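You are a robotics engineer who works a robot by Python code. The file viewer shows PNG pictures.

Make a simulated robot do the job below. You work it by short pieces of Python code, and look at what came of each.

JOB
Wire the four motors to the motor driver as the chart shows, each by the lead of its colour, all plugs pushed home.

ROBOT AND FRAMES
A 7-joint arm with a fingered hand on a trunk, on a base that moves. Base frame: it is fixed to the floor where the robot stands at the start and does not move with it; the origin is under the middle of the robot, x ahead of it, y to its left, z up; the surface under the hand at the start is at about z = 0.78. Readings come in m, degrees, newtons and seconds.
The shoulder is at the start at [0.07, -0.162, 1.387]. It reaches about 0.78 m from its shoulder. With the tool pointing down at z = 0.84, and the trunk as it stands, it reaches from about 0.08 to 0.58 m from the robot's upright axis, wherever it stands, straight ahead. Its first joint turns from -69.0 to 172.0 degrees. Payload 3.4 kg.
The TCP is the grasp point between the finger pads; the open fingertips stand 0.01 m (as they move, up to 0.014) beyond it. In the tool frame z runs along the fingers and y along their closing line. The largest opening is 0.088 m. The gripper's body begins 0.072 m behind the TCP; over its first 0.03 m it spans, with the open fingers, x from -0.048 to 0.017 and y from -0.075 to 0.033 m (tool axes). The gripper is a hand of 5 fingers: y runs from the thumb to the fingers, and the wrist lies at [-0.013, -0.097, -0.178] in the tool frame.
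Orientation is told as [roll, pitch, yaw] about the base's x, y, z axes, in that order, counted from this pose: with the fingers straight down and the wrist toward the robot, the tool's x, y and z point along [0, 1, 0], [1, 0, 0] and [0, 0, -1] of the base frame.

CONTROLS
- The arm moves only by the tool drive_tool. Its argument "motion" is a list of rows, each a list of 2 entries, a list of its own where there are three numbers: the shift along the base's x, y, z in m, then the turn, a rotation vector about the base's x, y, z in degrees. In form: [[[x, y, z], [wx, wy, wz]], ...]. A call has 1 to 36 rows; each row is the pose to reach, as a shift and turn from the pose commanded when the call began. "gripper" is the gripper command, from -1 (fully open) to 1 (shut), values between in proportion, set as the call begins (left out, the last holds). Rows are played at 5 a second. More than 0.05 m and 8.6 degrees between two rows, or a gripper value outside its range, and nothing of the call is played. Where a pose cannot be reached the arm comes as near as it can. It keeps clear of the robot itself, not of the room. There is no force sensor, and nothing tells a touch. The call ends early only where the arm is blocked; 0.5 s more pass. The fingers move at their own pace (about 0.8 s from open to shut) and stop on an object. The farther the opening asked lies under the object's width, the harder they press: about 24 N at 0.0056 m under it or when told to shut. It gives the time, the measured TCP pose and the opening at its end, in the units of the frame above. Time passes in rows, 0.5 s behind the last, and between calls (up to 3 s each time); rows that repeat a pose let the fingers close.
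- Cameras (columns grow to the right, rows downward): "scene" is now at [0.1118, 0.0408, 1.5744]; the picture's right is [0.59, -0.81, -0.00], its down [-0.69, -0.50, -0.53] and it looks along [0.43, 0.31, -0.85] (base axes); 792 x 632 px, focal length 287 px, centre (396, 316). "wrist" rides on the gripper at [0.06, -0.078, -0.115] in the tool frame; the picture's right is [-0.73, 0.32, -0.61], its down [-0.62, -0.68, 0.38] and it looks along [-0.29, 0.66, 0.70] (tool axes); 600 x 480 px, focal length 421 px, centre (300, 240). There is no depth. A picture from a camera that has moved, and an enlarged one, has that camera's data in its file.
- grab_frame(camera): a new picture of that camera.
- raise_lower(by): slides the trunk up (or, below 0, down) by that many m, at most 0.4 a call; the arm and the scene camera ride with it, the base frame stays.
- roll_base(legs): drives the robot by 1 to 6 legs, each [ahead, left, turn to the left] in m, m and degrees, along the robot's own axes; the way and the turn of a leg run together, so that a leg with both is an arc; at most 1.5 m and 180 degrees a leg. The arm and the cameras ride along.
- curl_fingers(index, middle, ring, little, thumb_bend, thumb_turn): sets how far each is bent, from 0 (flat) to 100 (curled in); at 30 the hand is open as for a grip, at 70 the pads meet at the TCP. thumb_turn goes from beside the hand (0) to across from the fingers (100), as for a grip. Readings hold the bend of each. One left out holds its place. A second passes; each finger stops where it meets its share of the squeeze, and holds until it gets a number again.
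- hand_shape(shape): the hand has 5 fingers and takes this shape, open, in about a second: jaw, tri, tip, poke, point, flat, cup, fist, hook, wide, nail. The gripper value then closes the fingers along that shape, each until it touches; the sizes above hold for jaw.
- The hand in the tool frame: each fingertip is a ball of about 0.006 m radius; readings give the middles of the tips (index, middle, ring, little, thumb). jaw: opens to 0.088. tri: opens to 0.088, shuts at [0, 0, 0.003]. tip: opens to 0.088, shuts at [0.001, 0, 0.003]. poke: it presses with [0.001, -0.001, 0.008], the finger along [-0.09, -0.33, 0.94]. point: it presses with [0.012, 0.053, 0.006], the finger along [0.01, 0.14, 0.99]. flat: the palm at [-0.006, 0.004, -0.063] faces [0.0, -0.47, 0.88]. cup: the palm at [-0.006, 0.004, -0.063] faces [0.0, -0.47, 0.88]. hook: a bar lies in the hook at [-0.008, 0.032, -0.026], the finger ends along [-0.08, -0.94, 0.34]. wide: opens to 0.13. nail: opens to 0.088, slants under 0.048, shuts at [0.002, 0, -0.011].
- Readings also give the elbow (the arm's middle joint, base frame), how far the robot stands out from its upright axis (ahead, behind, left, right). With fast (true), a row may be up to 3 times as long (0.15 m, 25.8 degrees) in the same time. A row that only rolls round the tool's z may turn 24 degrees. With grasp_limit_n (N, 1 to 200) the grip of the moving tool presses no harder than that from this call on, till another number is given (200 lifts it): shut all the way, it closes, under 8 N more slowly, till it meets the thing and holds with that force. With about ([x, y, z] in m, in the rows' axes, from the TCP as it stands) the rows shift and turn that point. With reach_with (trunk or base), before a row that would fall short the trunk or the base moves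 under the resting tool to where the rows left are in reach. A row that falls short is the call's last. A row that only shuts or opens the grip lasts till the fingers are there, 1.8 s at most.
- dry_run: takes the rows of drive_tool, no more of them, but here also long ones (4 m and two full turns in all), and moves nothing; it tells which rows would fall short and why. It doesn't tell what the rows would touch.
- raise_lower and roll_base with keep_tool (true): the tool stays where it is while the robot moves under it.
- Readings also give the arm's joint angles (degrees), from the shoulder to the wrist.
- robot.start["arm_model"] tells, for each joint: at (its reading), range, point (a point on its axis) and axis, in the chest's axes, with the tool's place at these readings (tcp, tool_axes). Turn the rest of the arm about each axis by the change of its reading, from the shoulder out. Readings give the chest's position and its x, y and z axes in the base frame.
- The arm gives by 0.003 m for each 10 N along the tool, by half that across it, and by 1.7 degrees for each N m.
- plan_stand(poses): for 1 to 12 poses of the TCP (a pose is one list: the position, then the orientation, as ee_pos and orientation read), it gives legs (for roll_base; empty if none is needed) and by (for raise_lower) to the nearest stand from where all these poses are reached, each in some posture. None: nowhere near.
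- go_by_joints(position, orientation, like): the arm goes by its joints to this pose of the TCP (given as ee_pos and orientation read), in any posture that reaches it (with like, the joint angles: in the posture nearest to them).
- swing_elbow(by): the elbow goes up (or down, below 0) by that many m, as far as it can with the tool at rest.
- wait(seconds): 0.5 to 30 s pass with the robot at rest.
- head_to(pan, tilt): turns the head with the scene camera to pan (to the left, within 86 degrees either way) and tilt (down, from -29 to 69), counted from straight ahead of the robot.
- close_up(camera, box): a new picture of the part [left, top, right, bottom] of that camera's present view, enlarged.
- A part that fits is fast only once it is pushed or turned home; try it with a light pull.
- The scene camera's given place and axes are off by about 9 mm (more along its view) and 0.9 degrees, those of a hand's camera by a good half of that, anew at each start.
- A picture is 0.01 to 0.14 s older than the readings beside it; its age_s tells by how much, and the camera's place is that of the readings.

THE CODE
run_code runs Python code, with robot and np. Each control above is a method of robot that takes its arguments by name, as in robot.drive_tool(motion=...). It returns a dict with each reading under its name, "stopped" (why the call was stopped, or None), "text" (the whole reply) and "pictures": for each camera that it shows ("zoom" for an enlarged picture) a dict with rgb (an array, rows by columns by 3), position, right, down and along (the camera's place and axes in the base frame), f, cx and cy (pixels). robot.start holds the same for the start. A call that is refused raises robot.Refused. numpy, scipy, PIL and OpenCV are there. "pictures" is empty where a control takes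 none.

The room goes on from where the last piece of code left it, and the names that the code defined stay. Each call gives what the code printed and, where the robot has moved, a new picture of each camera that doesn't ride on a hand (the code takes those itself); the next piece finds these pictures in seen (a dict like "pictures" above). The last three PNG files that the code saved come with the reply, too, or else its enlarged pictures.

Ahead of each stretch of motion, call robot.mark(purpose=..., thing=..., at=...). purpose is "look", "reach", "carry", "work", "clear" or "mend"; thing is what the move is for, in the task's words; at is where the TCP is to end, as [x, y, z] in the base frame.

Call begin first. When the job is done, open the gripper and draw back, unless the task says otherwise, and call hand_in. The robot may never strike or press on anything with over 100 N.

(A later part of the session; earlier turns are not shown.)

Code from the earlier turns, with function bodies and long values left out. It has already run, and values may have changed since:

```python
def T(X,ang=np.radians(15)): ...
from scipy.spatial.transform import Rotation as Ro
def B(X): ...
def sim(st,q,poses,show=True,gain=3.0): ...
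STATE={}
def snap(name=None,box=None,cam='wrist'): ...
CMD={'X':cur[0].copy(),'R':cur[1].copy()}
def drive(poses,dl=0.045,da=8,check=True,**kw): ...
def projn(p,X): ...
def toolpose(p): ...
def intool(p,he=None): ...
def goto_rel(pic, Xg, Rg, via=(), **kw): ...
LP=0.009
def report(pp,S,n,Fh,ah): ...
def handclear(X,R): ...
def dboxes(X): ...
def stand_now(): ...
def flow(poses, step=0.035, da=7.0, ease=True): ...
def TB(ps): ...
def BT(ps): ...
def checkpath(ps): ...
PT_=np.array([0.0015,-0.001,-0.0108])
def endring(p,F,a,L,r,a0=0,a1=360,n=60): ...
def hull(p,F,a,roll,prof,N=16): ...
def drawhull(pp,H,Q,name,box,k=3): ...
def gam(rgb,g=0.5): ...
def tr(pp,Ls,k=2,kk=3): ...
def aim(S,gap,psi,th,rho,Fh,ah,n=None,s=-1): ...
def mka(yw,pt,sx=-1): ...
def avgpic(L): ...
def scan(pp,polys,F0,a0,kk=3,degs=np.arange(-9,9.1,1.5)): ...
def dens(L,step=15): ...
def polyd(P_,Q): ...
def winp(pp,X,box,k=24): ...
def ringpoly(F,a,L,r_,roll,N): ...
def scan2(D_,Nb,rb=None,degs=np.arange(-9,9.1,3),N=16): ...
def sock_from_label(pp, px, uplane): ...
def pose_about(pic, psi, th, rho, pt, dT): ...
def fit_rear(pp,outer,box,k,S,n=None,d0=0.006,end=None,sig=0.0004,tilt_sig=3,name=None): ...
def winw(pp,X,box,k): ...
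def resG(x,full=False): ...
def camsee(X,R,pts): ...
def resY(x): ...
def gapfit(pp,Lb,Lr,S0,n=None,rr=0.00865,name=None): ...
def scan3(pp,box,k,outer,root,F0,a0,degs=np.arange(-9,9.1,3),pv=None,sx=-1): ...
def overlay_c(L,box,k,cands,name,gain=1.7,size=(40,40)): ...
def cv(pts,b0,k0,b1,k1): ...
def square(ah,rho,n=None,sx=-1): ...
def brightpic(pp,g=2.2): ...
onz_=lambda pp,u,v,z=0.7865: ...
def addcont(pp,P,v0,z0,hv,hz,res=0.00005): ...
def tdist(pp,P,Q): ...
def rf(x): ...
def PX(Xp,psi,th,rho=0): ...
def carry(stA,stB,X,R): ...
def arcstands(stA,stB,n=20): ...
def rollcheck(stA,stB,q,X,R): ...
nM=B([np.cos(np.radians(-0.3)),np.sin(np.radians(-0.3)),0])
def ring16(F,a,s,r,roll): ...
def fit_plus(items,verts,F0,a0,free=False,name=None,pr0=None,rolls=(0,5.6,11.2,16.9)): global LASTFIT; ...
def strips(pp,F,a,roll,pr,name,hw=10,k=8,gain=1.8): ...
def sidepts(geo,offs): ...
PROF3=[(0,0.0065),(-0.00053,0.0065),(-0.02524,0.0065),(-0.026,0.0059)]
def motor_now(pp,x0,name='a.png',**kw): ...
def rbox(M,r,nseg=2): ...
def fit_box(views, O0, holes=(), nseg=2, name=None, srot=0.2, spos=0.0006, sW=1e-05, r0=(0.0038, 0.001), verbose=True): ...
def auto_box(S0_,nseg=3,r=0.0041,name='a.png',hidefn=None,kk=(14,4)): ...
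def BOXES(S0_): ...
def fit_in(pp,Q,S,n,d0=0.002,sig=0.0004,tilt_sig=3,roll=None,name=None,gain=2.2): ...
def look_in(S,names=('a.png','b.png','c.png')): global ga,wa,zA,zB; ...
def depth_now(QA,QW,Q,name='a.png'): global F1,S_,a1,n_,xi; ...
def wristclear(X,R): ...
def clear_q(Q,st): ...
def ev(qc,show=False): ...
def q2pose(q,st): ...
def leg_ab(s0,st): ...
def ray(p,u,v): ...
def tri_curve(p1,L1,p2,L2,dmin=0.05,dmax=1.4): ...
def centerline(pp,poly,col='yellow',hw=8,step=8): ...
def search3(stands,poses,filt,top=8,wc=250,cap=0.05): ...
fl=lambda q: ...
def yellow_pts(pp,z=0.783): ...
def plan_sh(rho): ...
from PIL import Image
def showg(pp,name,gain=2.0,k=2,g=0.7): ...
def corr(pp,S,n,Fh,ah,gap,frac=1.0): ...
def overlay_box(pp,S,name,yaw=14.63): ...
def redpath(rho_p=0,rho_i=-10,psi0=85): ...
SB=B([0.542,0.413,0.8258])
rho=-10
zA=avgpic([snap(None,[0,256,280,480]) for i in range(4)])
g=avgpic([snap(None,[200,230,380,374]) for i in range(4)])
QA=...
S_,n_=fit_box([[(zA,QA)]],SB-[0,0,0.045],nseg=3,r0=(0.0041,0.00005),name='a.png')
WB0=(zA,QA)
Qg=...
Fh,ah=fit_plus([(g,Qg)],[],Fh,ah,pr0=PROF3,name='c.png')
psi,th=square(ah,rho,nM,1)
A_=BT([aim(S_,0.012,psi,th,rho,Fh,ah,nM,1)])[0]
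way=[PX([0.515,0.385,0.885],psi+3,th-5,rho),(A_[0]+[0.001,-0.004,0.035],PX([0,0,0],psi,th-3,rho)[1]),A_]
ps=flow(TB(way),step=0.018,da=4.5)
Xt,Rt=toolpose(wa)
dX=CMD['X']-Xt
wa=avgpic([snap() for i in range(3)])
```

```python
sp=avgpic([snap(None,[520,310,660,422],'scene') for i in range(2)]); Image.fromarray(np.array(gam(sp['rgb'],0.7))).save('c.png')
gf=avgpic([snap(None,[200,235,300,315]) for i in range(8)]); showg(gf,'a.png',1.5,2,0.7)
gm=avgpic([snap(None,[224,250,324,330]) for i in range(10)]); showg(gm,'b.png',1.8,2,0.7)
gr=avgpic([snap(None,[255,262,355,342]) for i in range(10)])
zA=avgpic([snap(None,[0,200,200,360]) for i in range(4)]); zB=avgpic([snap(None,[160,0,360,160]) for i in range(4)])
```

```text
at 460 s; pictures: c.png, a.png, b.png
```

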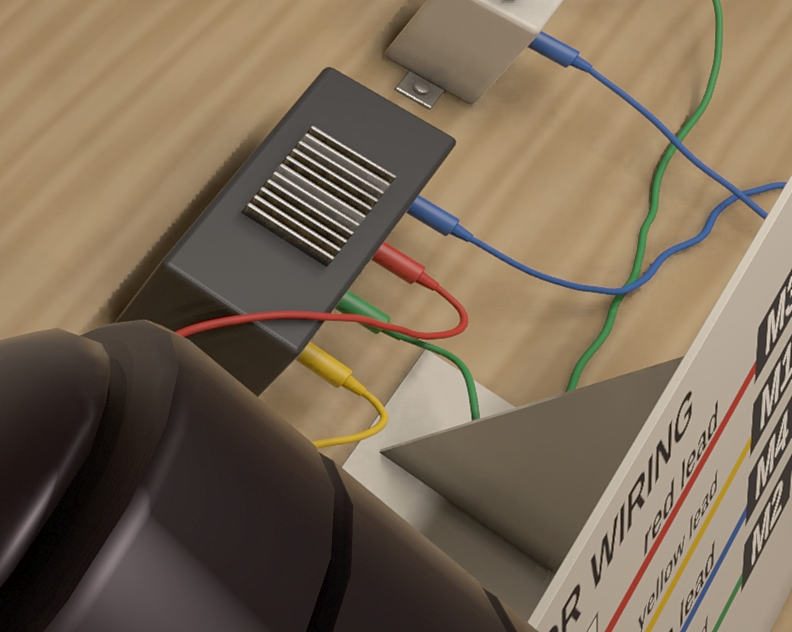

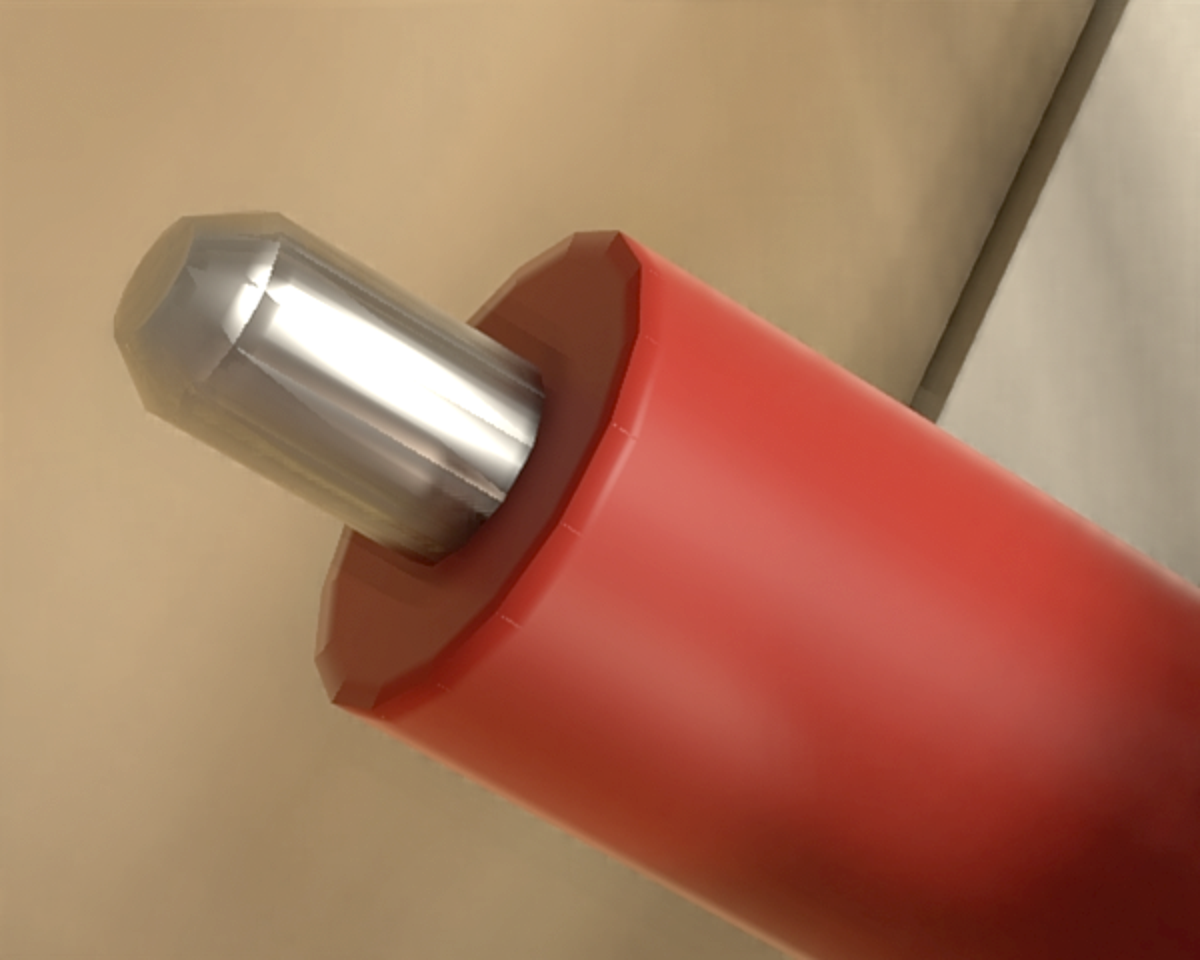

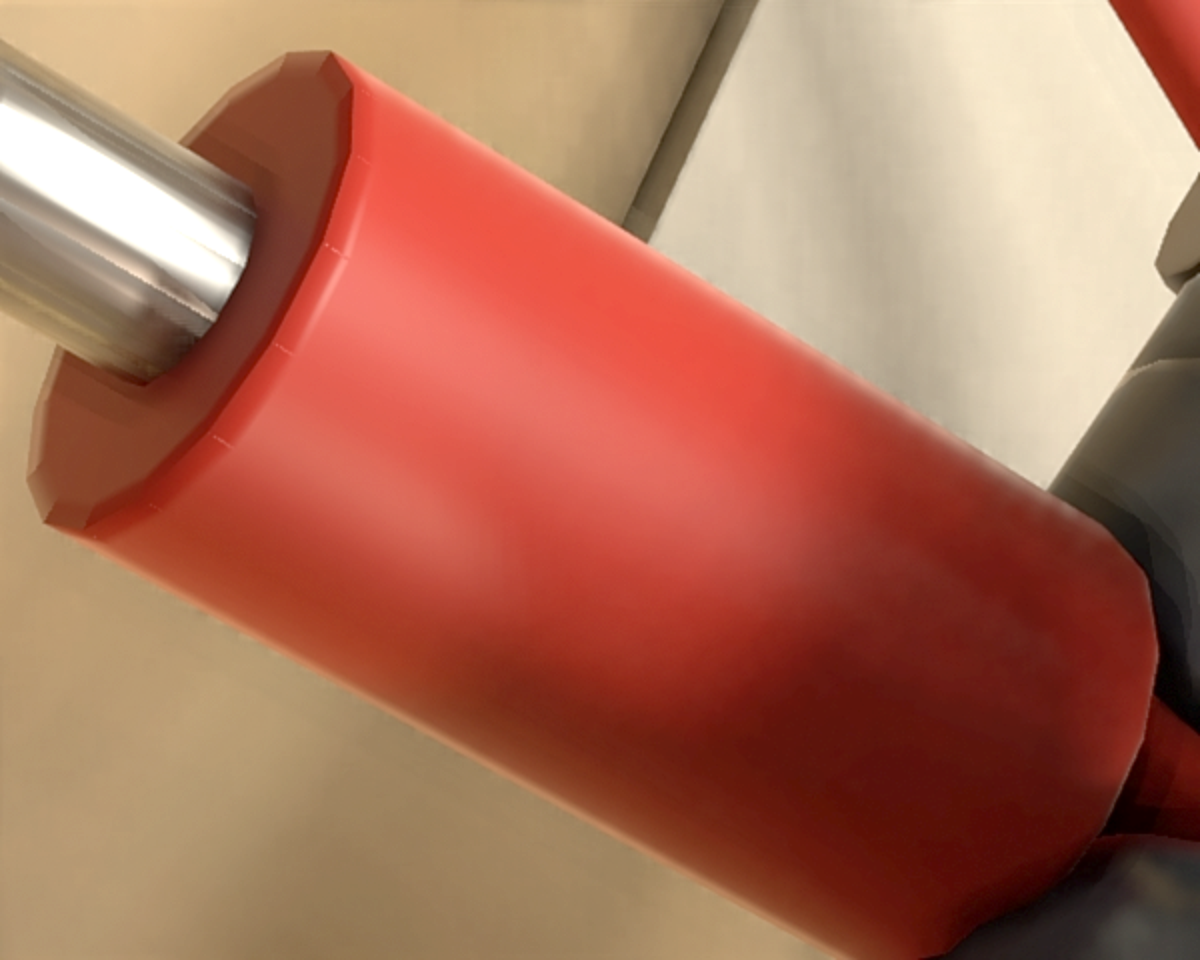

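```python
Vo=np.array([(657,345),(636,438),(580,532),(520,625),(447,689)])/2
Vi=np.array([(640,335),(614,424),(562,524),(501,616),(434,683)])/2
Qm=tr(gm,[[(345,61),(1100,522)],[(100,545),(820,952)],[(1112,533),(1143,570)],[(1148,585),(1157,650)],[(1157,668),(1146,730)],[(1140,748),(1110,818)],[(28,470),(34,415)],[(38,400),(55,352)],[(185,140),(222,97)],[(232,88),(282,56)]],k=2,kk=3)
F2,a2=fit_plus([(gm,Qm)],[(gf,Vo,Vi)],Fh,ah,pr0=PROF3,name='c.png')
geo=strips(gm,F2,a2,LASTFIT[0][5],PROF3,'a.png',hw=15,k=10,gain=1.5)
showg(gr,'b.png',2.5,2,0.7)
```

```text
cost 11.3 F [ 33.6  -8.2 -10.6] yaw/pitch [-9.7 -1.1] tip [ 42.5  -9.7 -10.8] pinch [  3.1  -3.  -10. ] []
at 460 s; pictures: c.png, a.png, b.png
```

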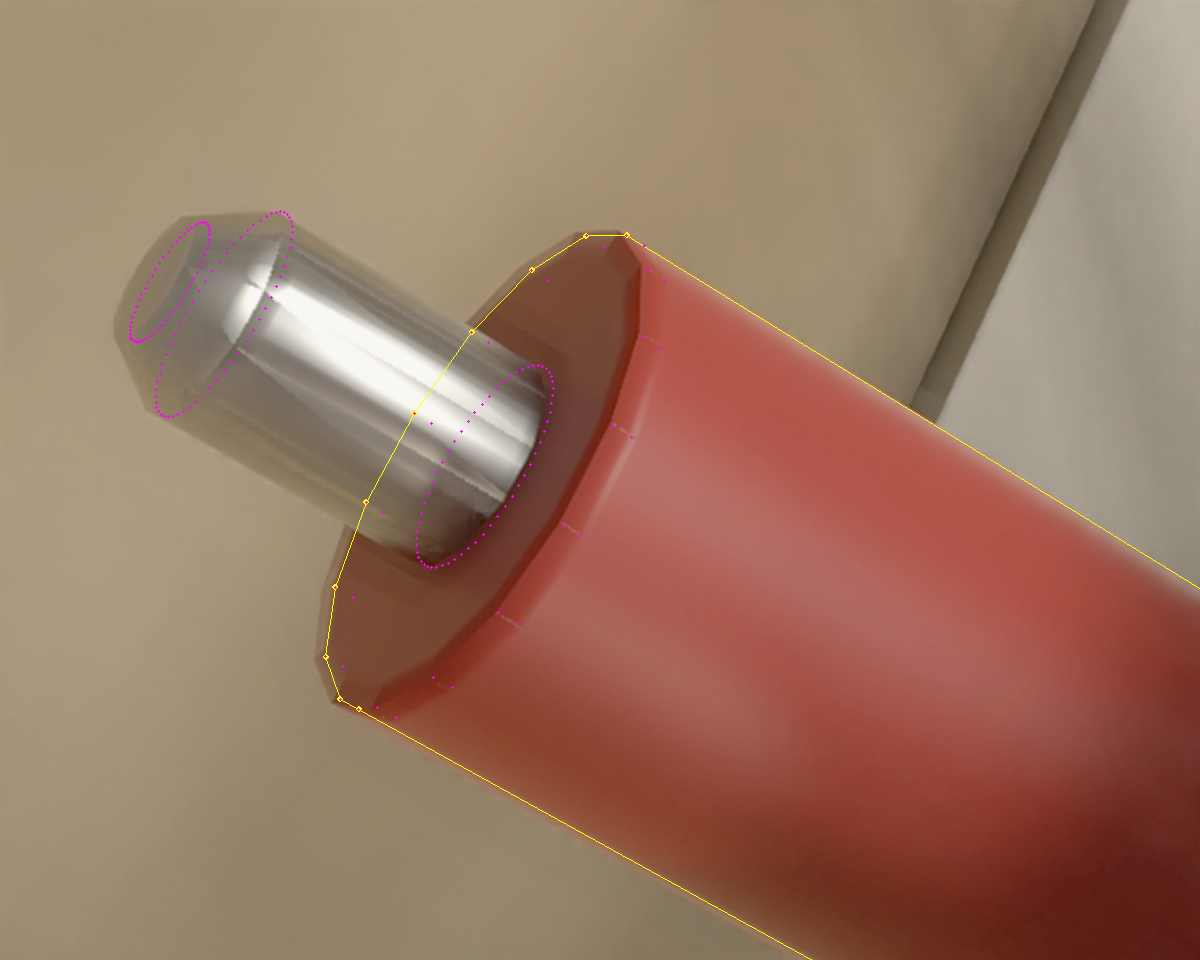

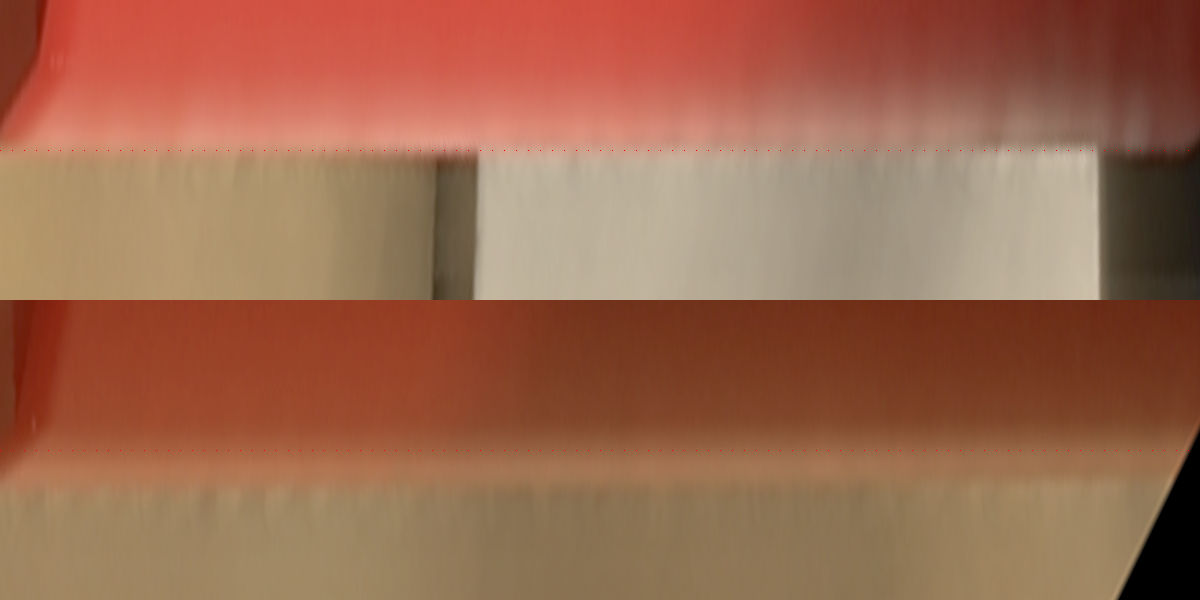

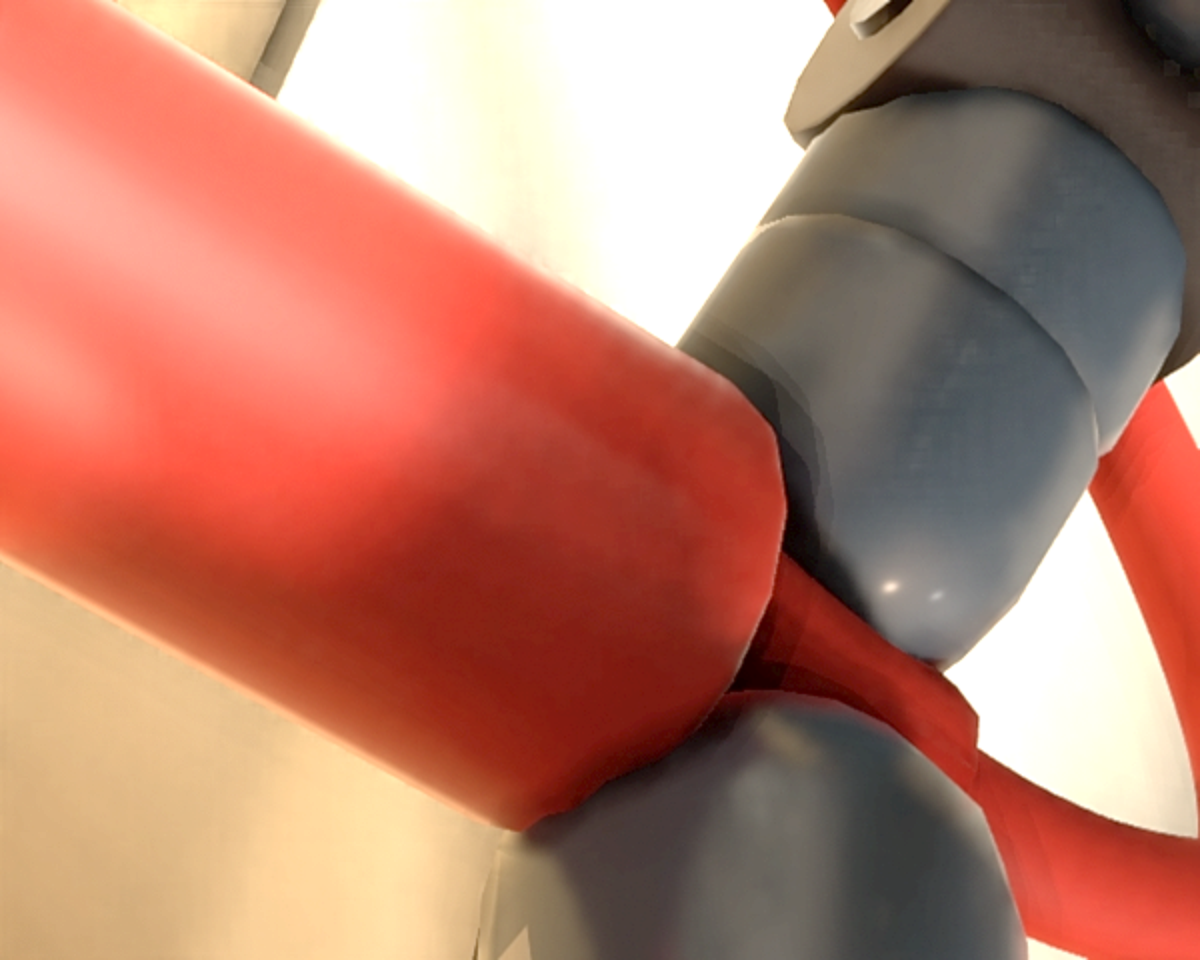

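```python
Qs=sidepts(geo,[[(30,0.6),(450,0.6),(1150,0.4)],[(50,3.6),(600,3.4),(1100,3.0)]])
Qr=tr(gr,[[(738,388),(770,424)],[(777,440),(785,505)],[(784,525),(776,585)],[(768,605),(740,672)],[(730,690),(702,726)]],k=2,kk=3)
Qf=tr(gf,[[(316,648),(322,596)],[(326,580),(343,532)],[(472,318),(510,277)],[(520,268),(570,236)],[(580,232),(612,231)],[(318,665),(330,698)]],k=2,kk=2)
Fh,ah=fit_plus([(gm,Qs),(gr,Qr),(gf,Qf)],[(gf,Vo,Vi)],F2,a2,pr0=PROF3,name='c.png')
showg(zA,'a.png',1.3,2,0.8); showg(zB,'b.png',1.3,2,0.8)
```

```text
cost 7.6 F [ 34.2  -9.3 -12. ] yaw/pitch [-10.4  -2.1] tip [ 43.1 -10.9 -12.4] pinch [  3.7  -3.7 -10.9] []
at 460 s; pictures: c.png, a.png, b.png
```

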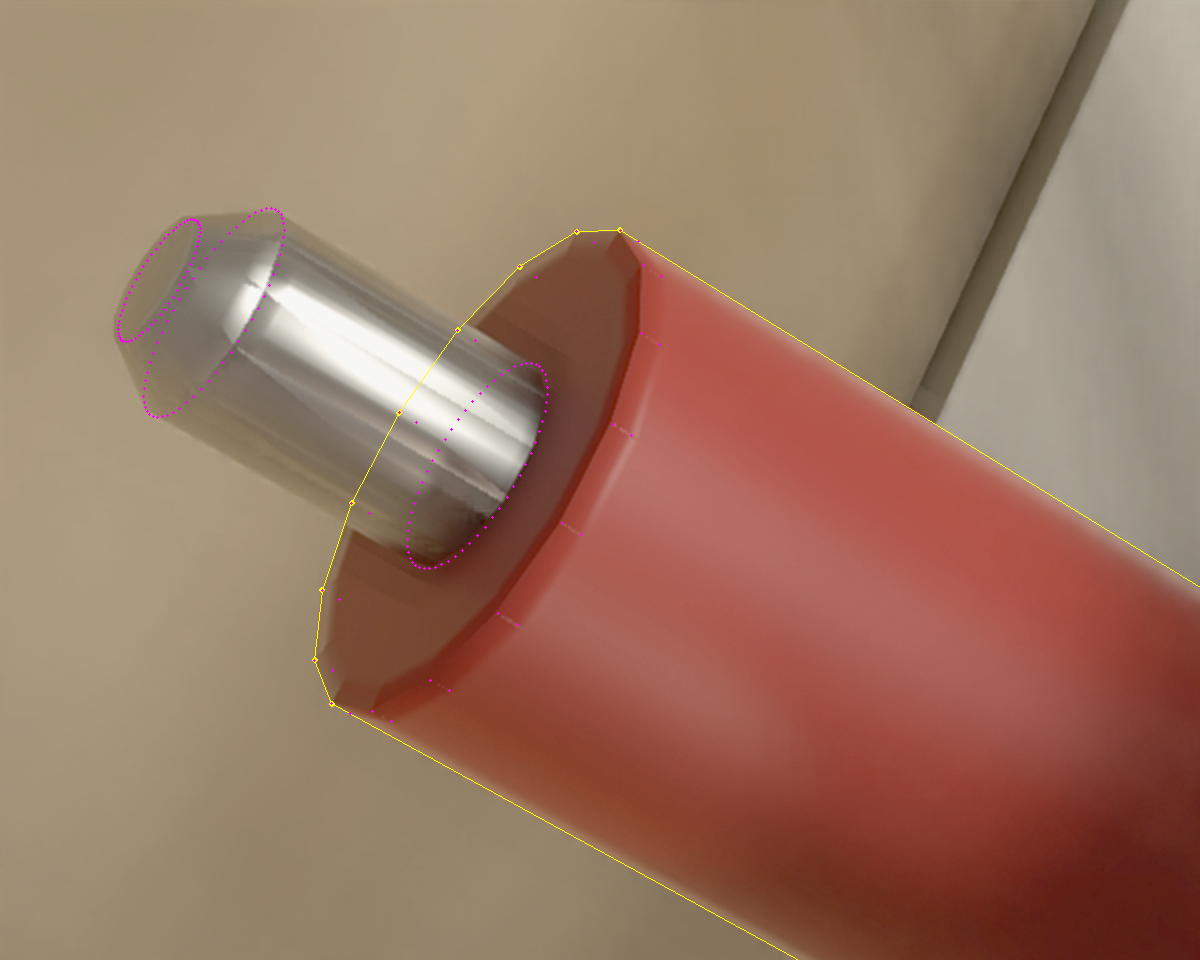

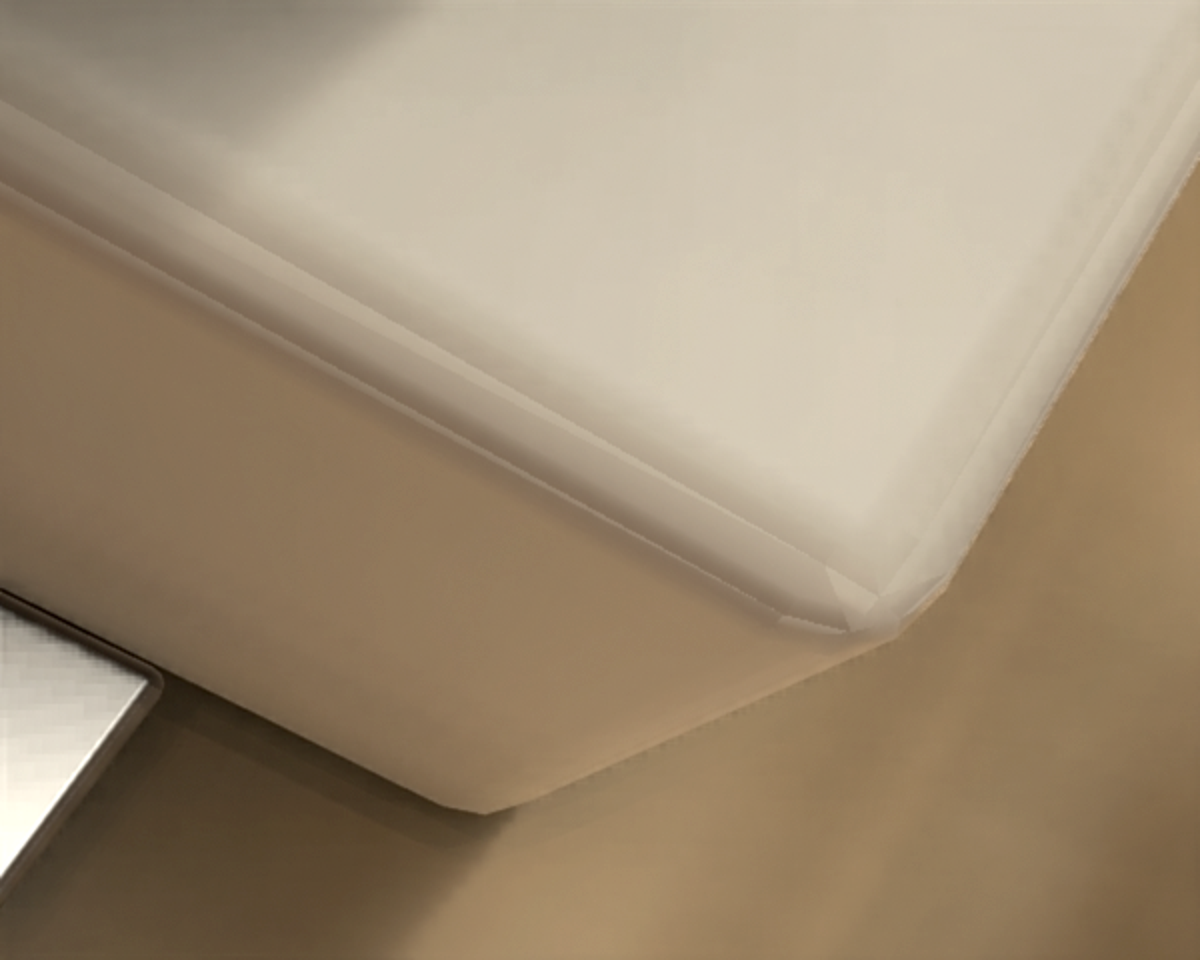

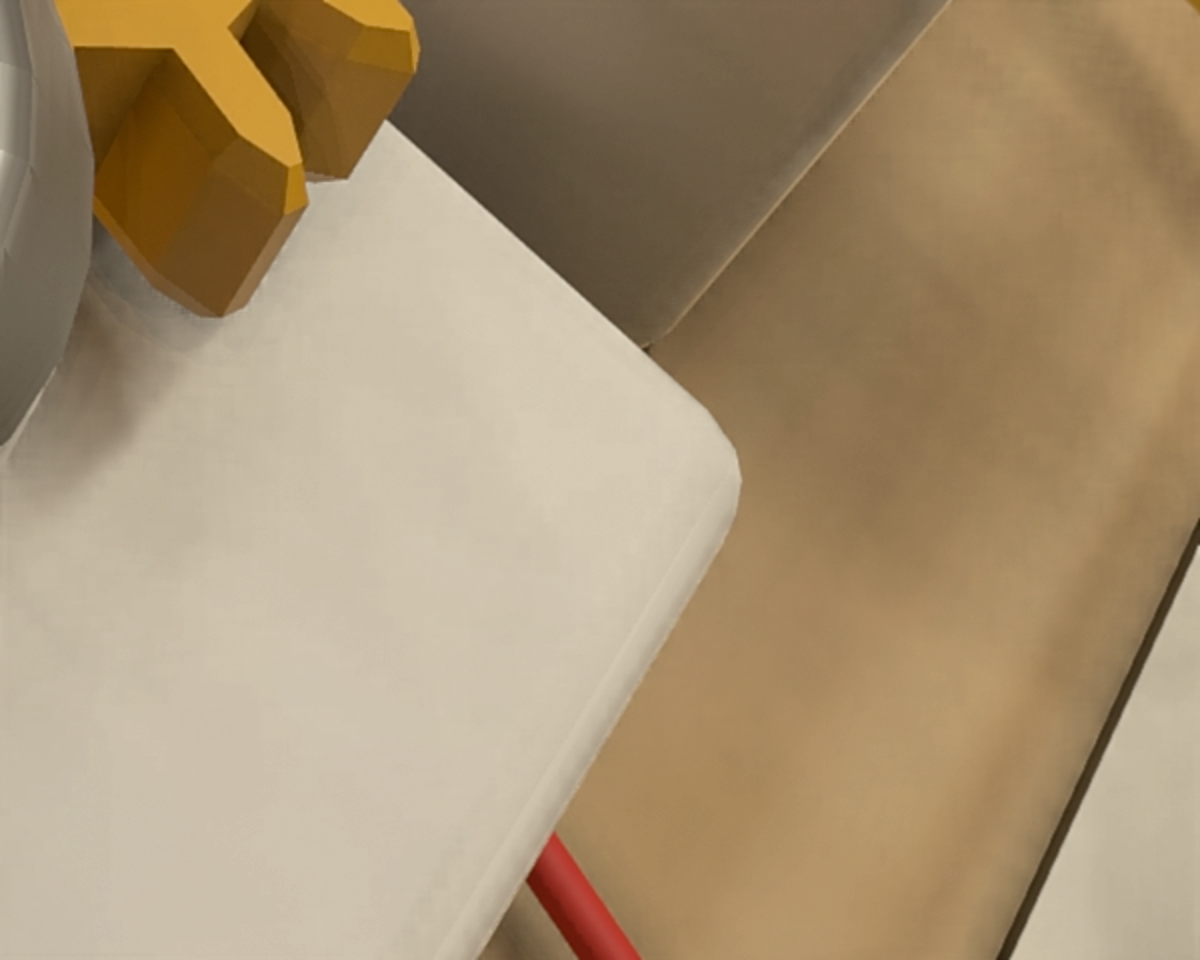

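```python
QA=tr(zA,[[(175,676),(435,802)],[(448,807),(480,813)],[(490,812),(515,804)],[(905,634),(942,594)],[(955,576),(1195,172)]])
QB=tr(zB,[[(395,127),(700,403)],[(710,414),(732,445)],[(737,458),(741,480)],[(740,492),(735,518)],[(726,542),(560,824)],[(522,886),(482,952)]])
S_,n_=fit_box([[WB0],[(zA,QA),(zB,QB)]],SB-[0,0,0.045],nseg=3,r0=(0.0041,0.00005),name='a.png')
S2,n2=fit_box([[(zB,QB),(zA,QA)]],SB-[0,0,0.045],nseg=3,r0=(0.0041,0.00005),name='b.png')
report(wa,S_,n_,Fh,ah); report(wa,S2,n2,Fh,ah)
dX,dR=corr(wa,S_,n_,Fh,ah,0.0035)
print((T(dX)*1e3).round(1),np.degrees(T(Ro.from_matrix(dR).as_rotvec())).round(2))
```

```text
cost 5.6 socket [0.5429 0.4132 0.8259] yaw 14.66 r 4.10 dims [-0.  0. -0.] cam turn [0.04 0.15 0.03] [array([-0.2, -0.8, -0.8])]
cost 2.5 socket [0.5429 0.4132 0.8259] yaw 14.65 r 4.10 dims [-0.  0. -0.] cam turn [0.01 0.16 0.02] []
pin tip vs socket mm: along -12.3 left 6.8 up 2.2 | axis yaw 3.8 pitch 2.7
pin tip vs socket mm: along -12.3 left 6.8 up 2.2 | axis yaw 3.8 pitch 2.7
[ 8.  -3.9 -0.1] [ 0.03  2.68 -3.82]
at 460 s; pictures: a.png, b.png
```

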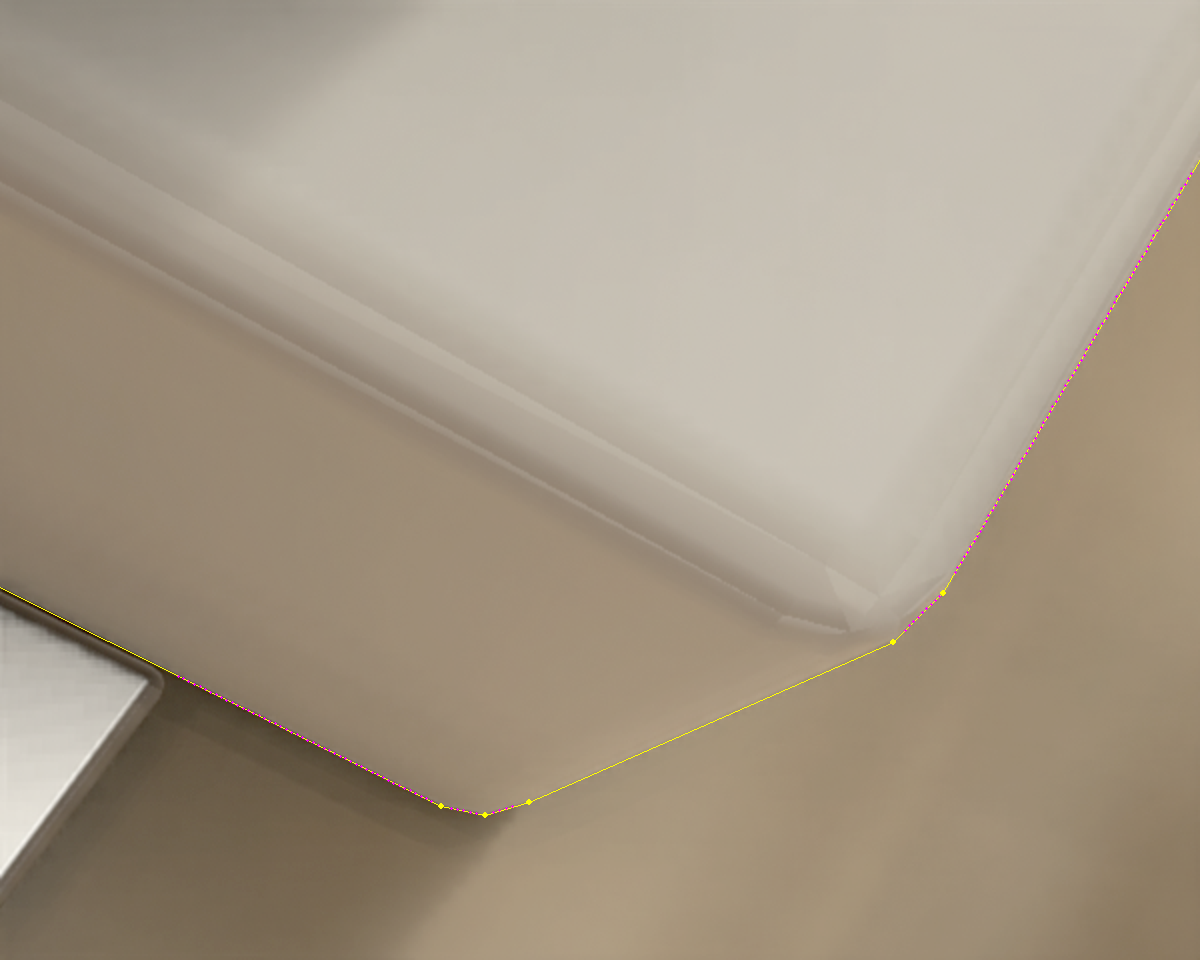

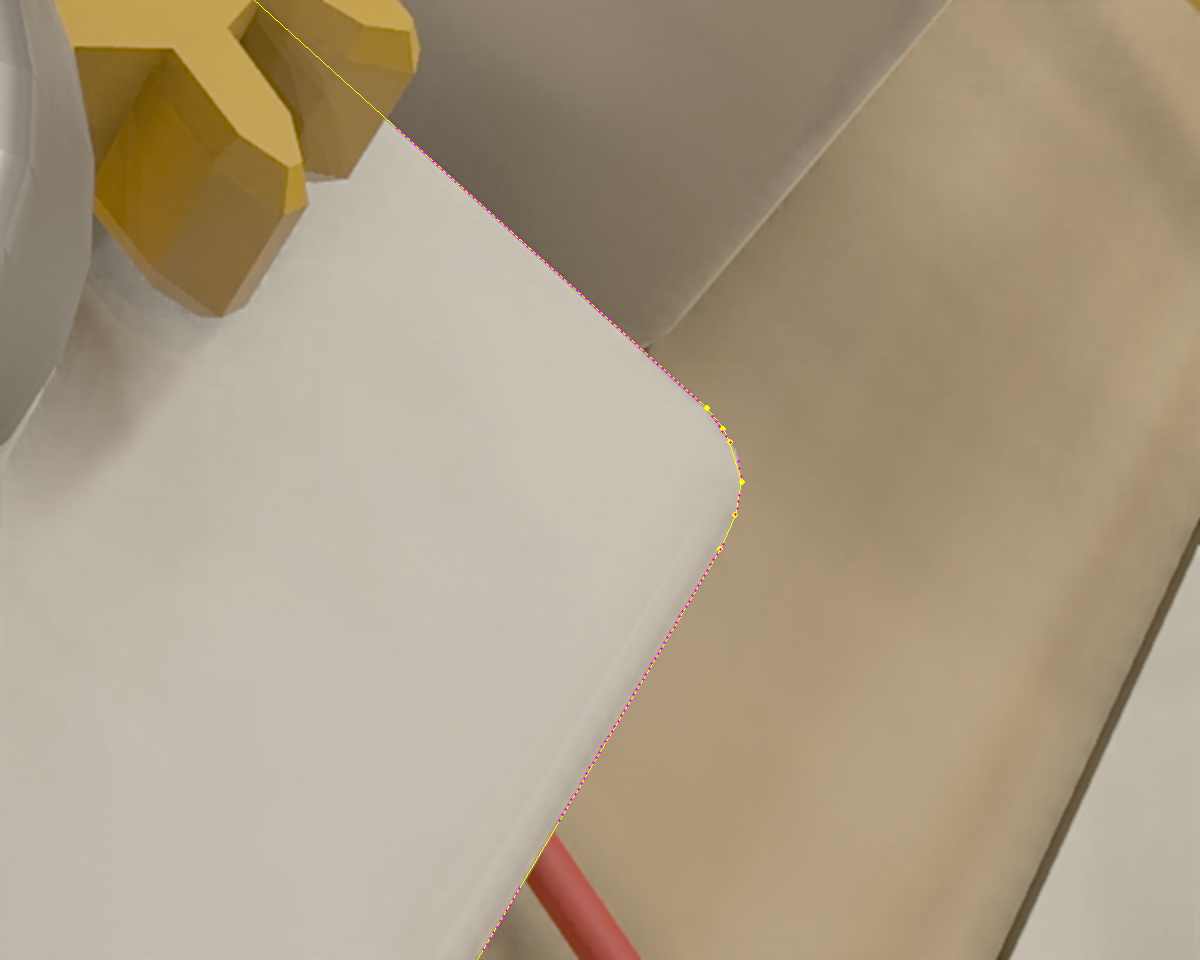

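```python
dX,dR=corr(wa,S_,n_,Fh,ah,0.004); dX=dX+0.0005*B(np.array([0,1.,0]))
Xt,Rt=toolpose(wa)
robot.mark(purpose='work',thing='red plug into the BASE socket',at=[float(v) for v in (Xt+dX+0.013*n_)])
W0=(wa,zA,QA,zB,QB)
rv=Ro.from_matrix(dR).as_rotvec()
r=goto_rel(wa,Xt+dX,dR@Rt,via=[(Xt+dX*f_,Ro.from_rotvec(f_*rv).as_matrix()@Rt) for f_ in (0.35,0.75)])
snap(); wa=avgpic([snap() for i in range(3)])
zA=avgpic([snap(None,[0,240,225,420]) for i in range(4)]); zB=avgpic([snap(None,[170,10,395,190]) for i in range(4)])
gf=avgpic([snap(None,[200,235,300,315]) for i in range(8)])
overlay_box(zA,S_,'a.png'); overlay_box(zB,S_,'b.png')
x,pr=LASTFIT; p=intool(gf); drawhull(gf,hull(p,Fh,ah,x[5],pr),np.vstack([projn(p,ring16(Fh,ah,s_,r_,x[5])) for s_,r_ in pr[:2]]+[projn(p,endring(p,Fh,ah,L_,r_)[0]) for L_,r_ in ((0,0.00275),(-0.0075,0.00275),(-0.009,0.0016))]),'c.png',[0,0,600,480],k=2)
report(wa,S_,n_,Fh,ah)
```

```text
t 461.1 stopped None tcp(T) [0.4943 0.4121 0.8153] ori [-3.4, 9.4, -86.0] w 0.0008 q [17.9, 5.1, 139.4, 76.3, -0.8, -41.8, -39.9]
   elbow(T) [0.6455 0.659  1.1386] base [0.2487, 0.9482, 19.7] chest z 1.436 bend [75.0, 99.0, 100.0, 100.0, 50.0, 100.0]
[[1573.0, -670.0], [1569.0, -637.0], [1024.0, 653.0], [990.0, 699.0], [976.0, 711.0], [918.0, 739.0], [490.0, 707.0], [450.0, 704.0], [-617.0, 301.0], [-1158.0, -79.0], [-1252.0, -145.0], [-1279.0, -233.0], [-1278.0, -260.0], [-1235.0, -333.0], [303.0, -1670.0], [344.0, -1683.0], [375.0, -1678.0], [408.0, -1671.0], [440.0, -1651.0], [1543.0, -732.0], [1558.0, -713.0], [1565.0, -692.0]]
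[[666.0, 556.0], [663.0, 589.0], [118.0, 1879.0], [83.0, 1926.0], [69.0, 1938.0], [11.0, 1966.0], [-417.0, 1934.0], [-456.0, 1930.0], [-1524.0, 1527.0], [-2064.0, 1148.0], [-2158.0, 1081.0], [-2185.0, 994.0], [-2184.0, 967.0], [-2141.0, 894.0], [-603.0, -444.0], [-562.0, -457.0], [-531.0, -451.0], [-499.0, -444.0], [-467.0, -424.0], [636.0, 495.0], [651.0, 513.0], [659.0, 535.0]]
pin tip vs socket mm: along -4.7 left -0.7 up 1.0 | axis yaw -0.3 pitch 0.3
at 461 s; pictures: scene, a.png, b.png, c.png
```

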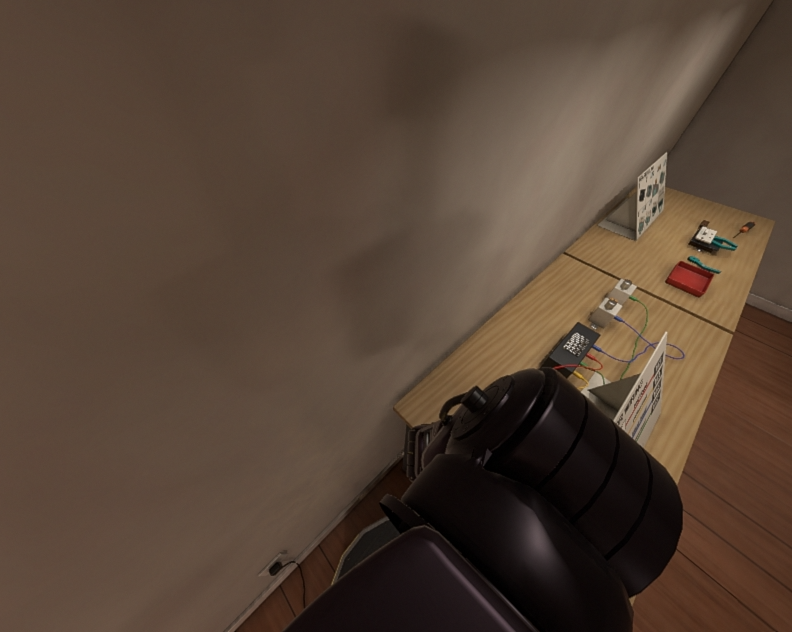

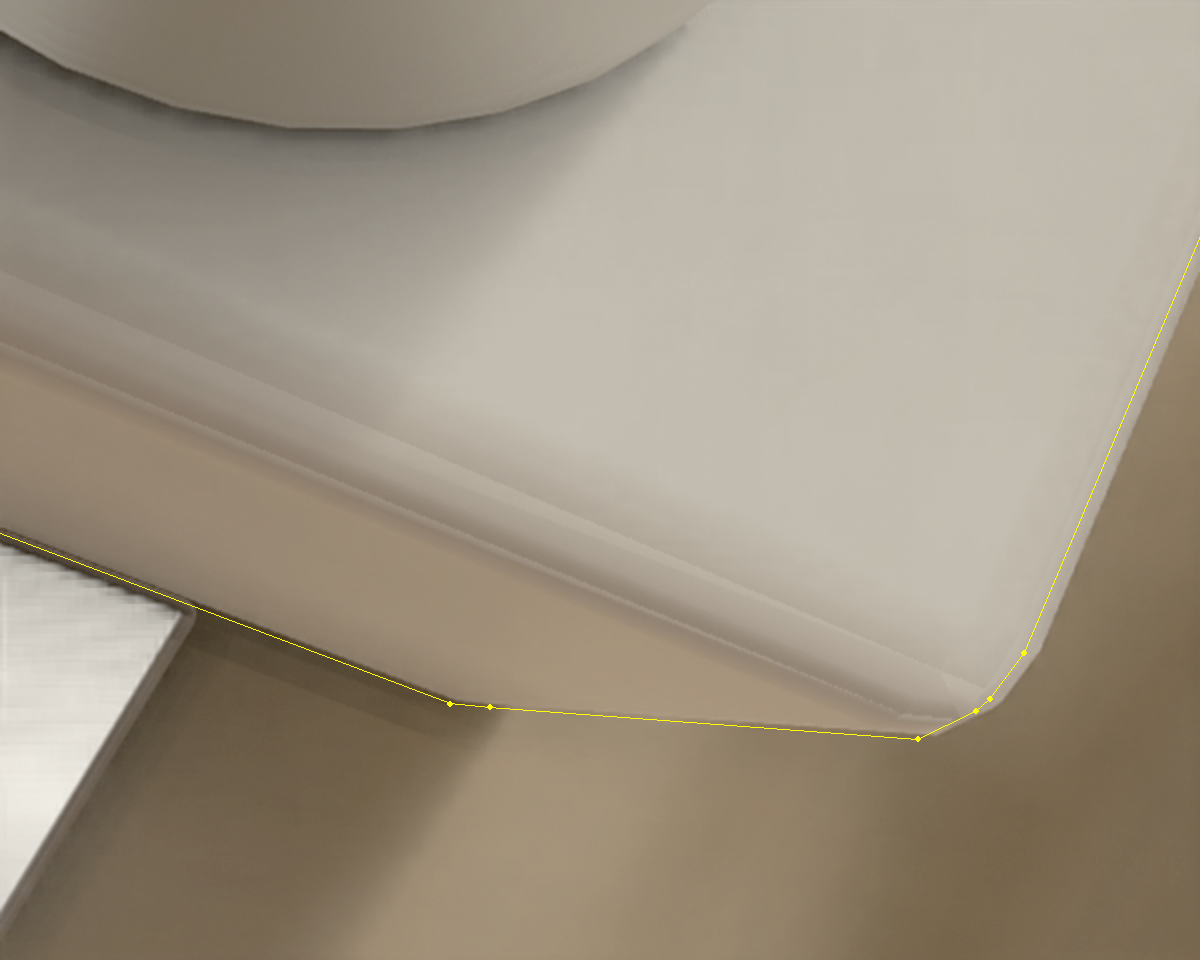

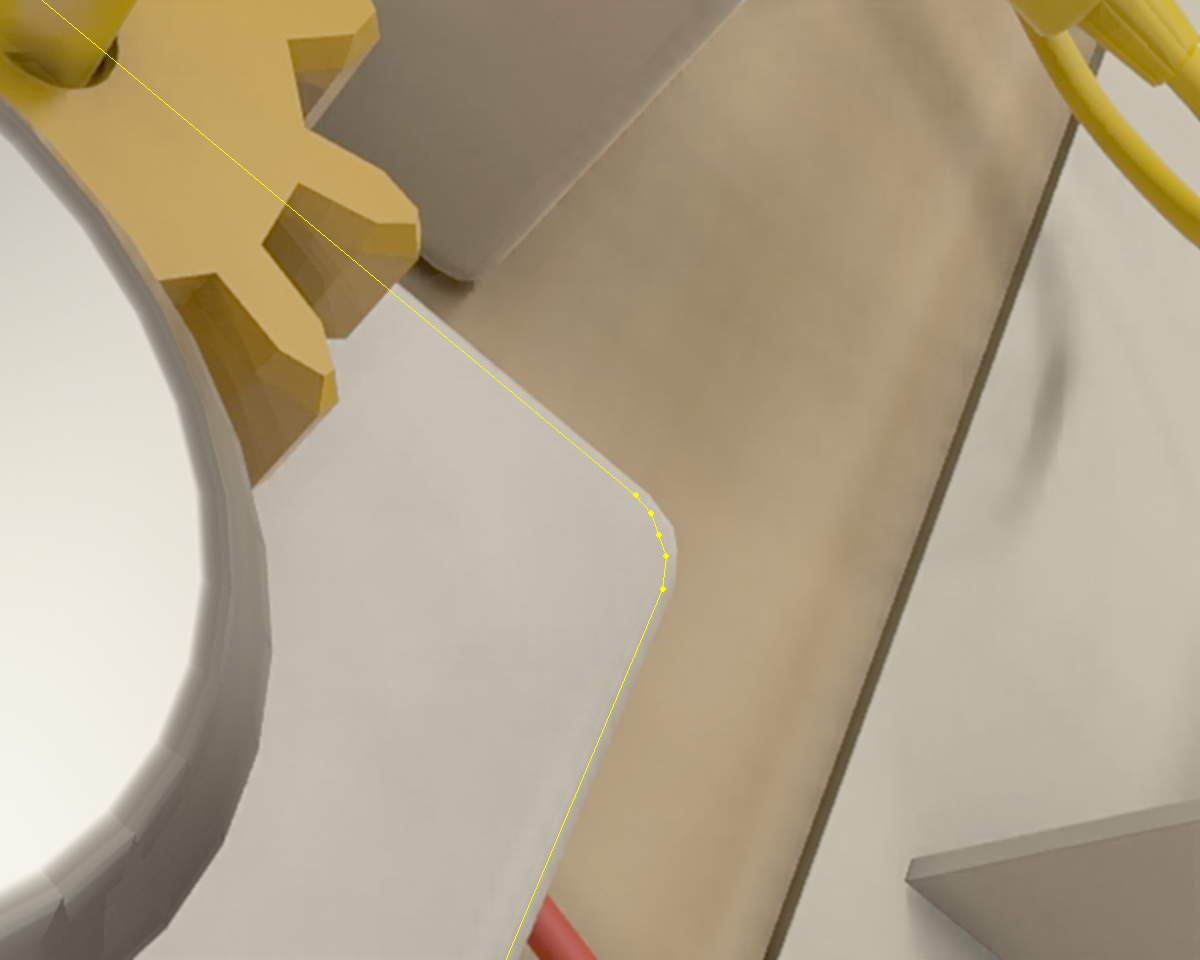

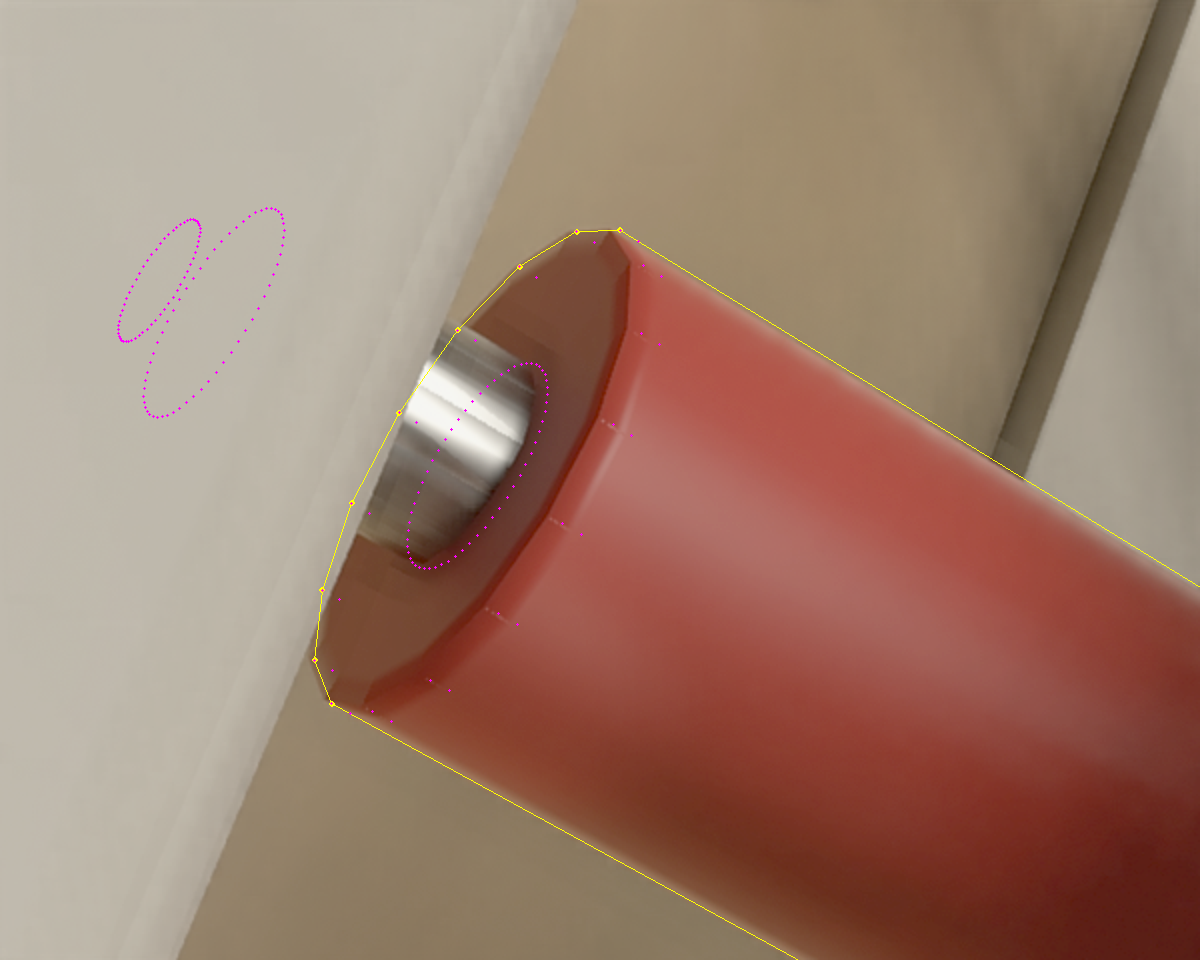

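```python
gm=avgpic([snap(None,[224,250,324,330]) for i in range(10)]); gr=avgpic([snap(None,[255,262,355,342]) for i in range(10)])
showg(gf,'b.png',1.6,2,0.7); showg(gr,'c.png',2.5,2,0.7)
geo=strips(gm,Fh,ah,LASTFIT[0][5],PROF3,'a.png',hw=15,k=10,gain=1.5)
```

```text
at 461 s; pictures: b.png, c.png, a.png
```

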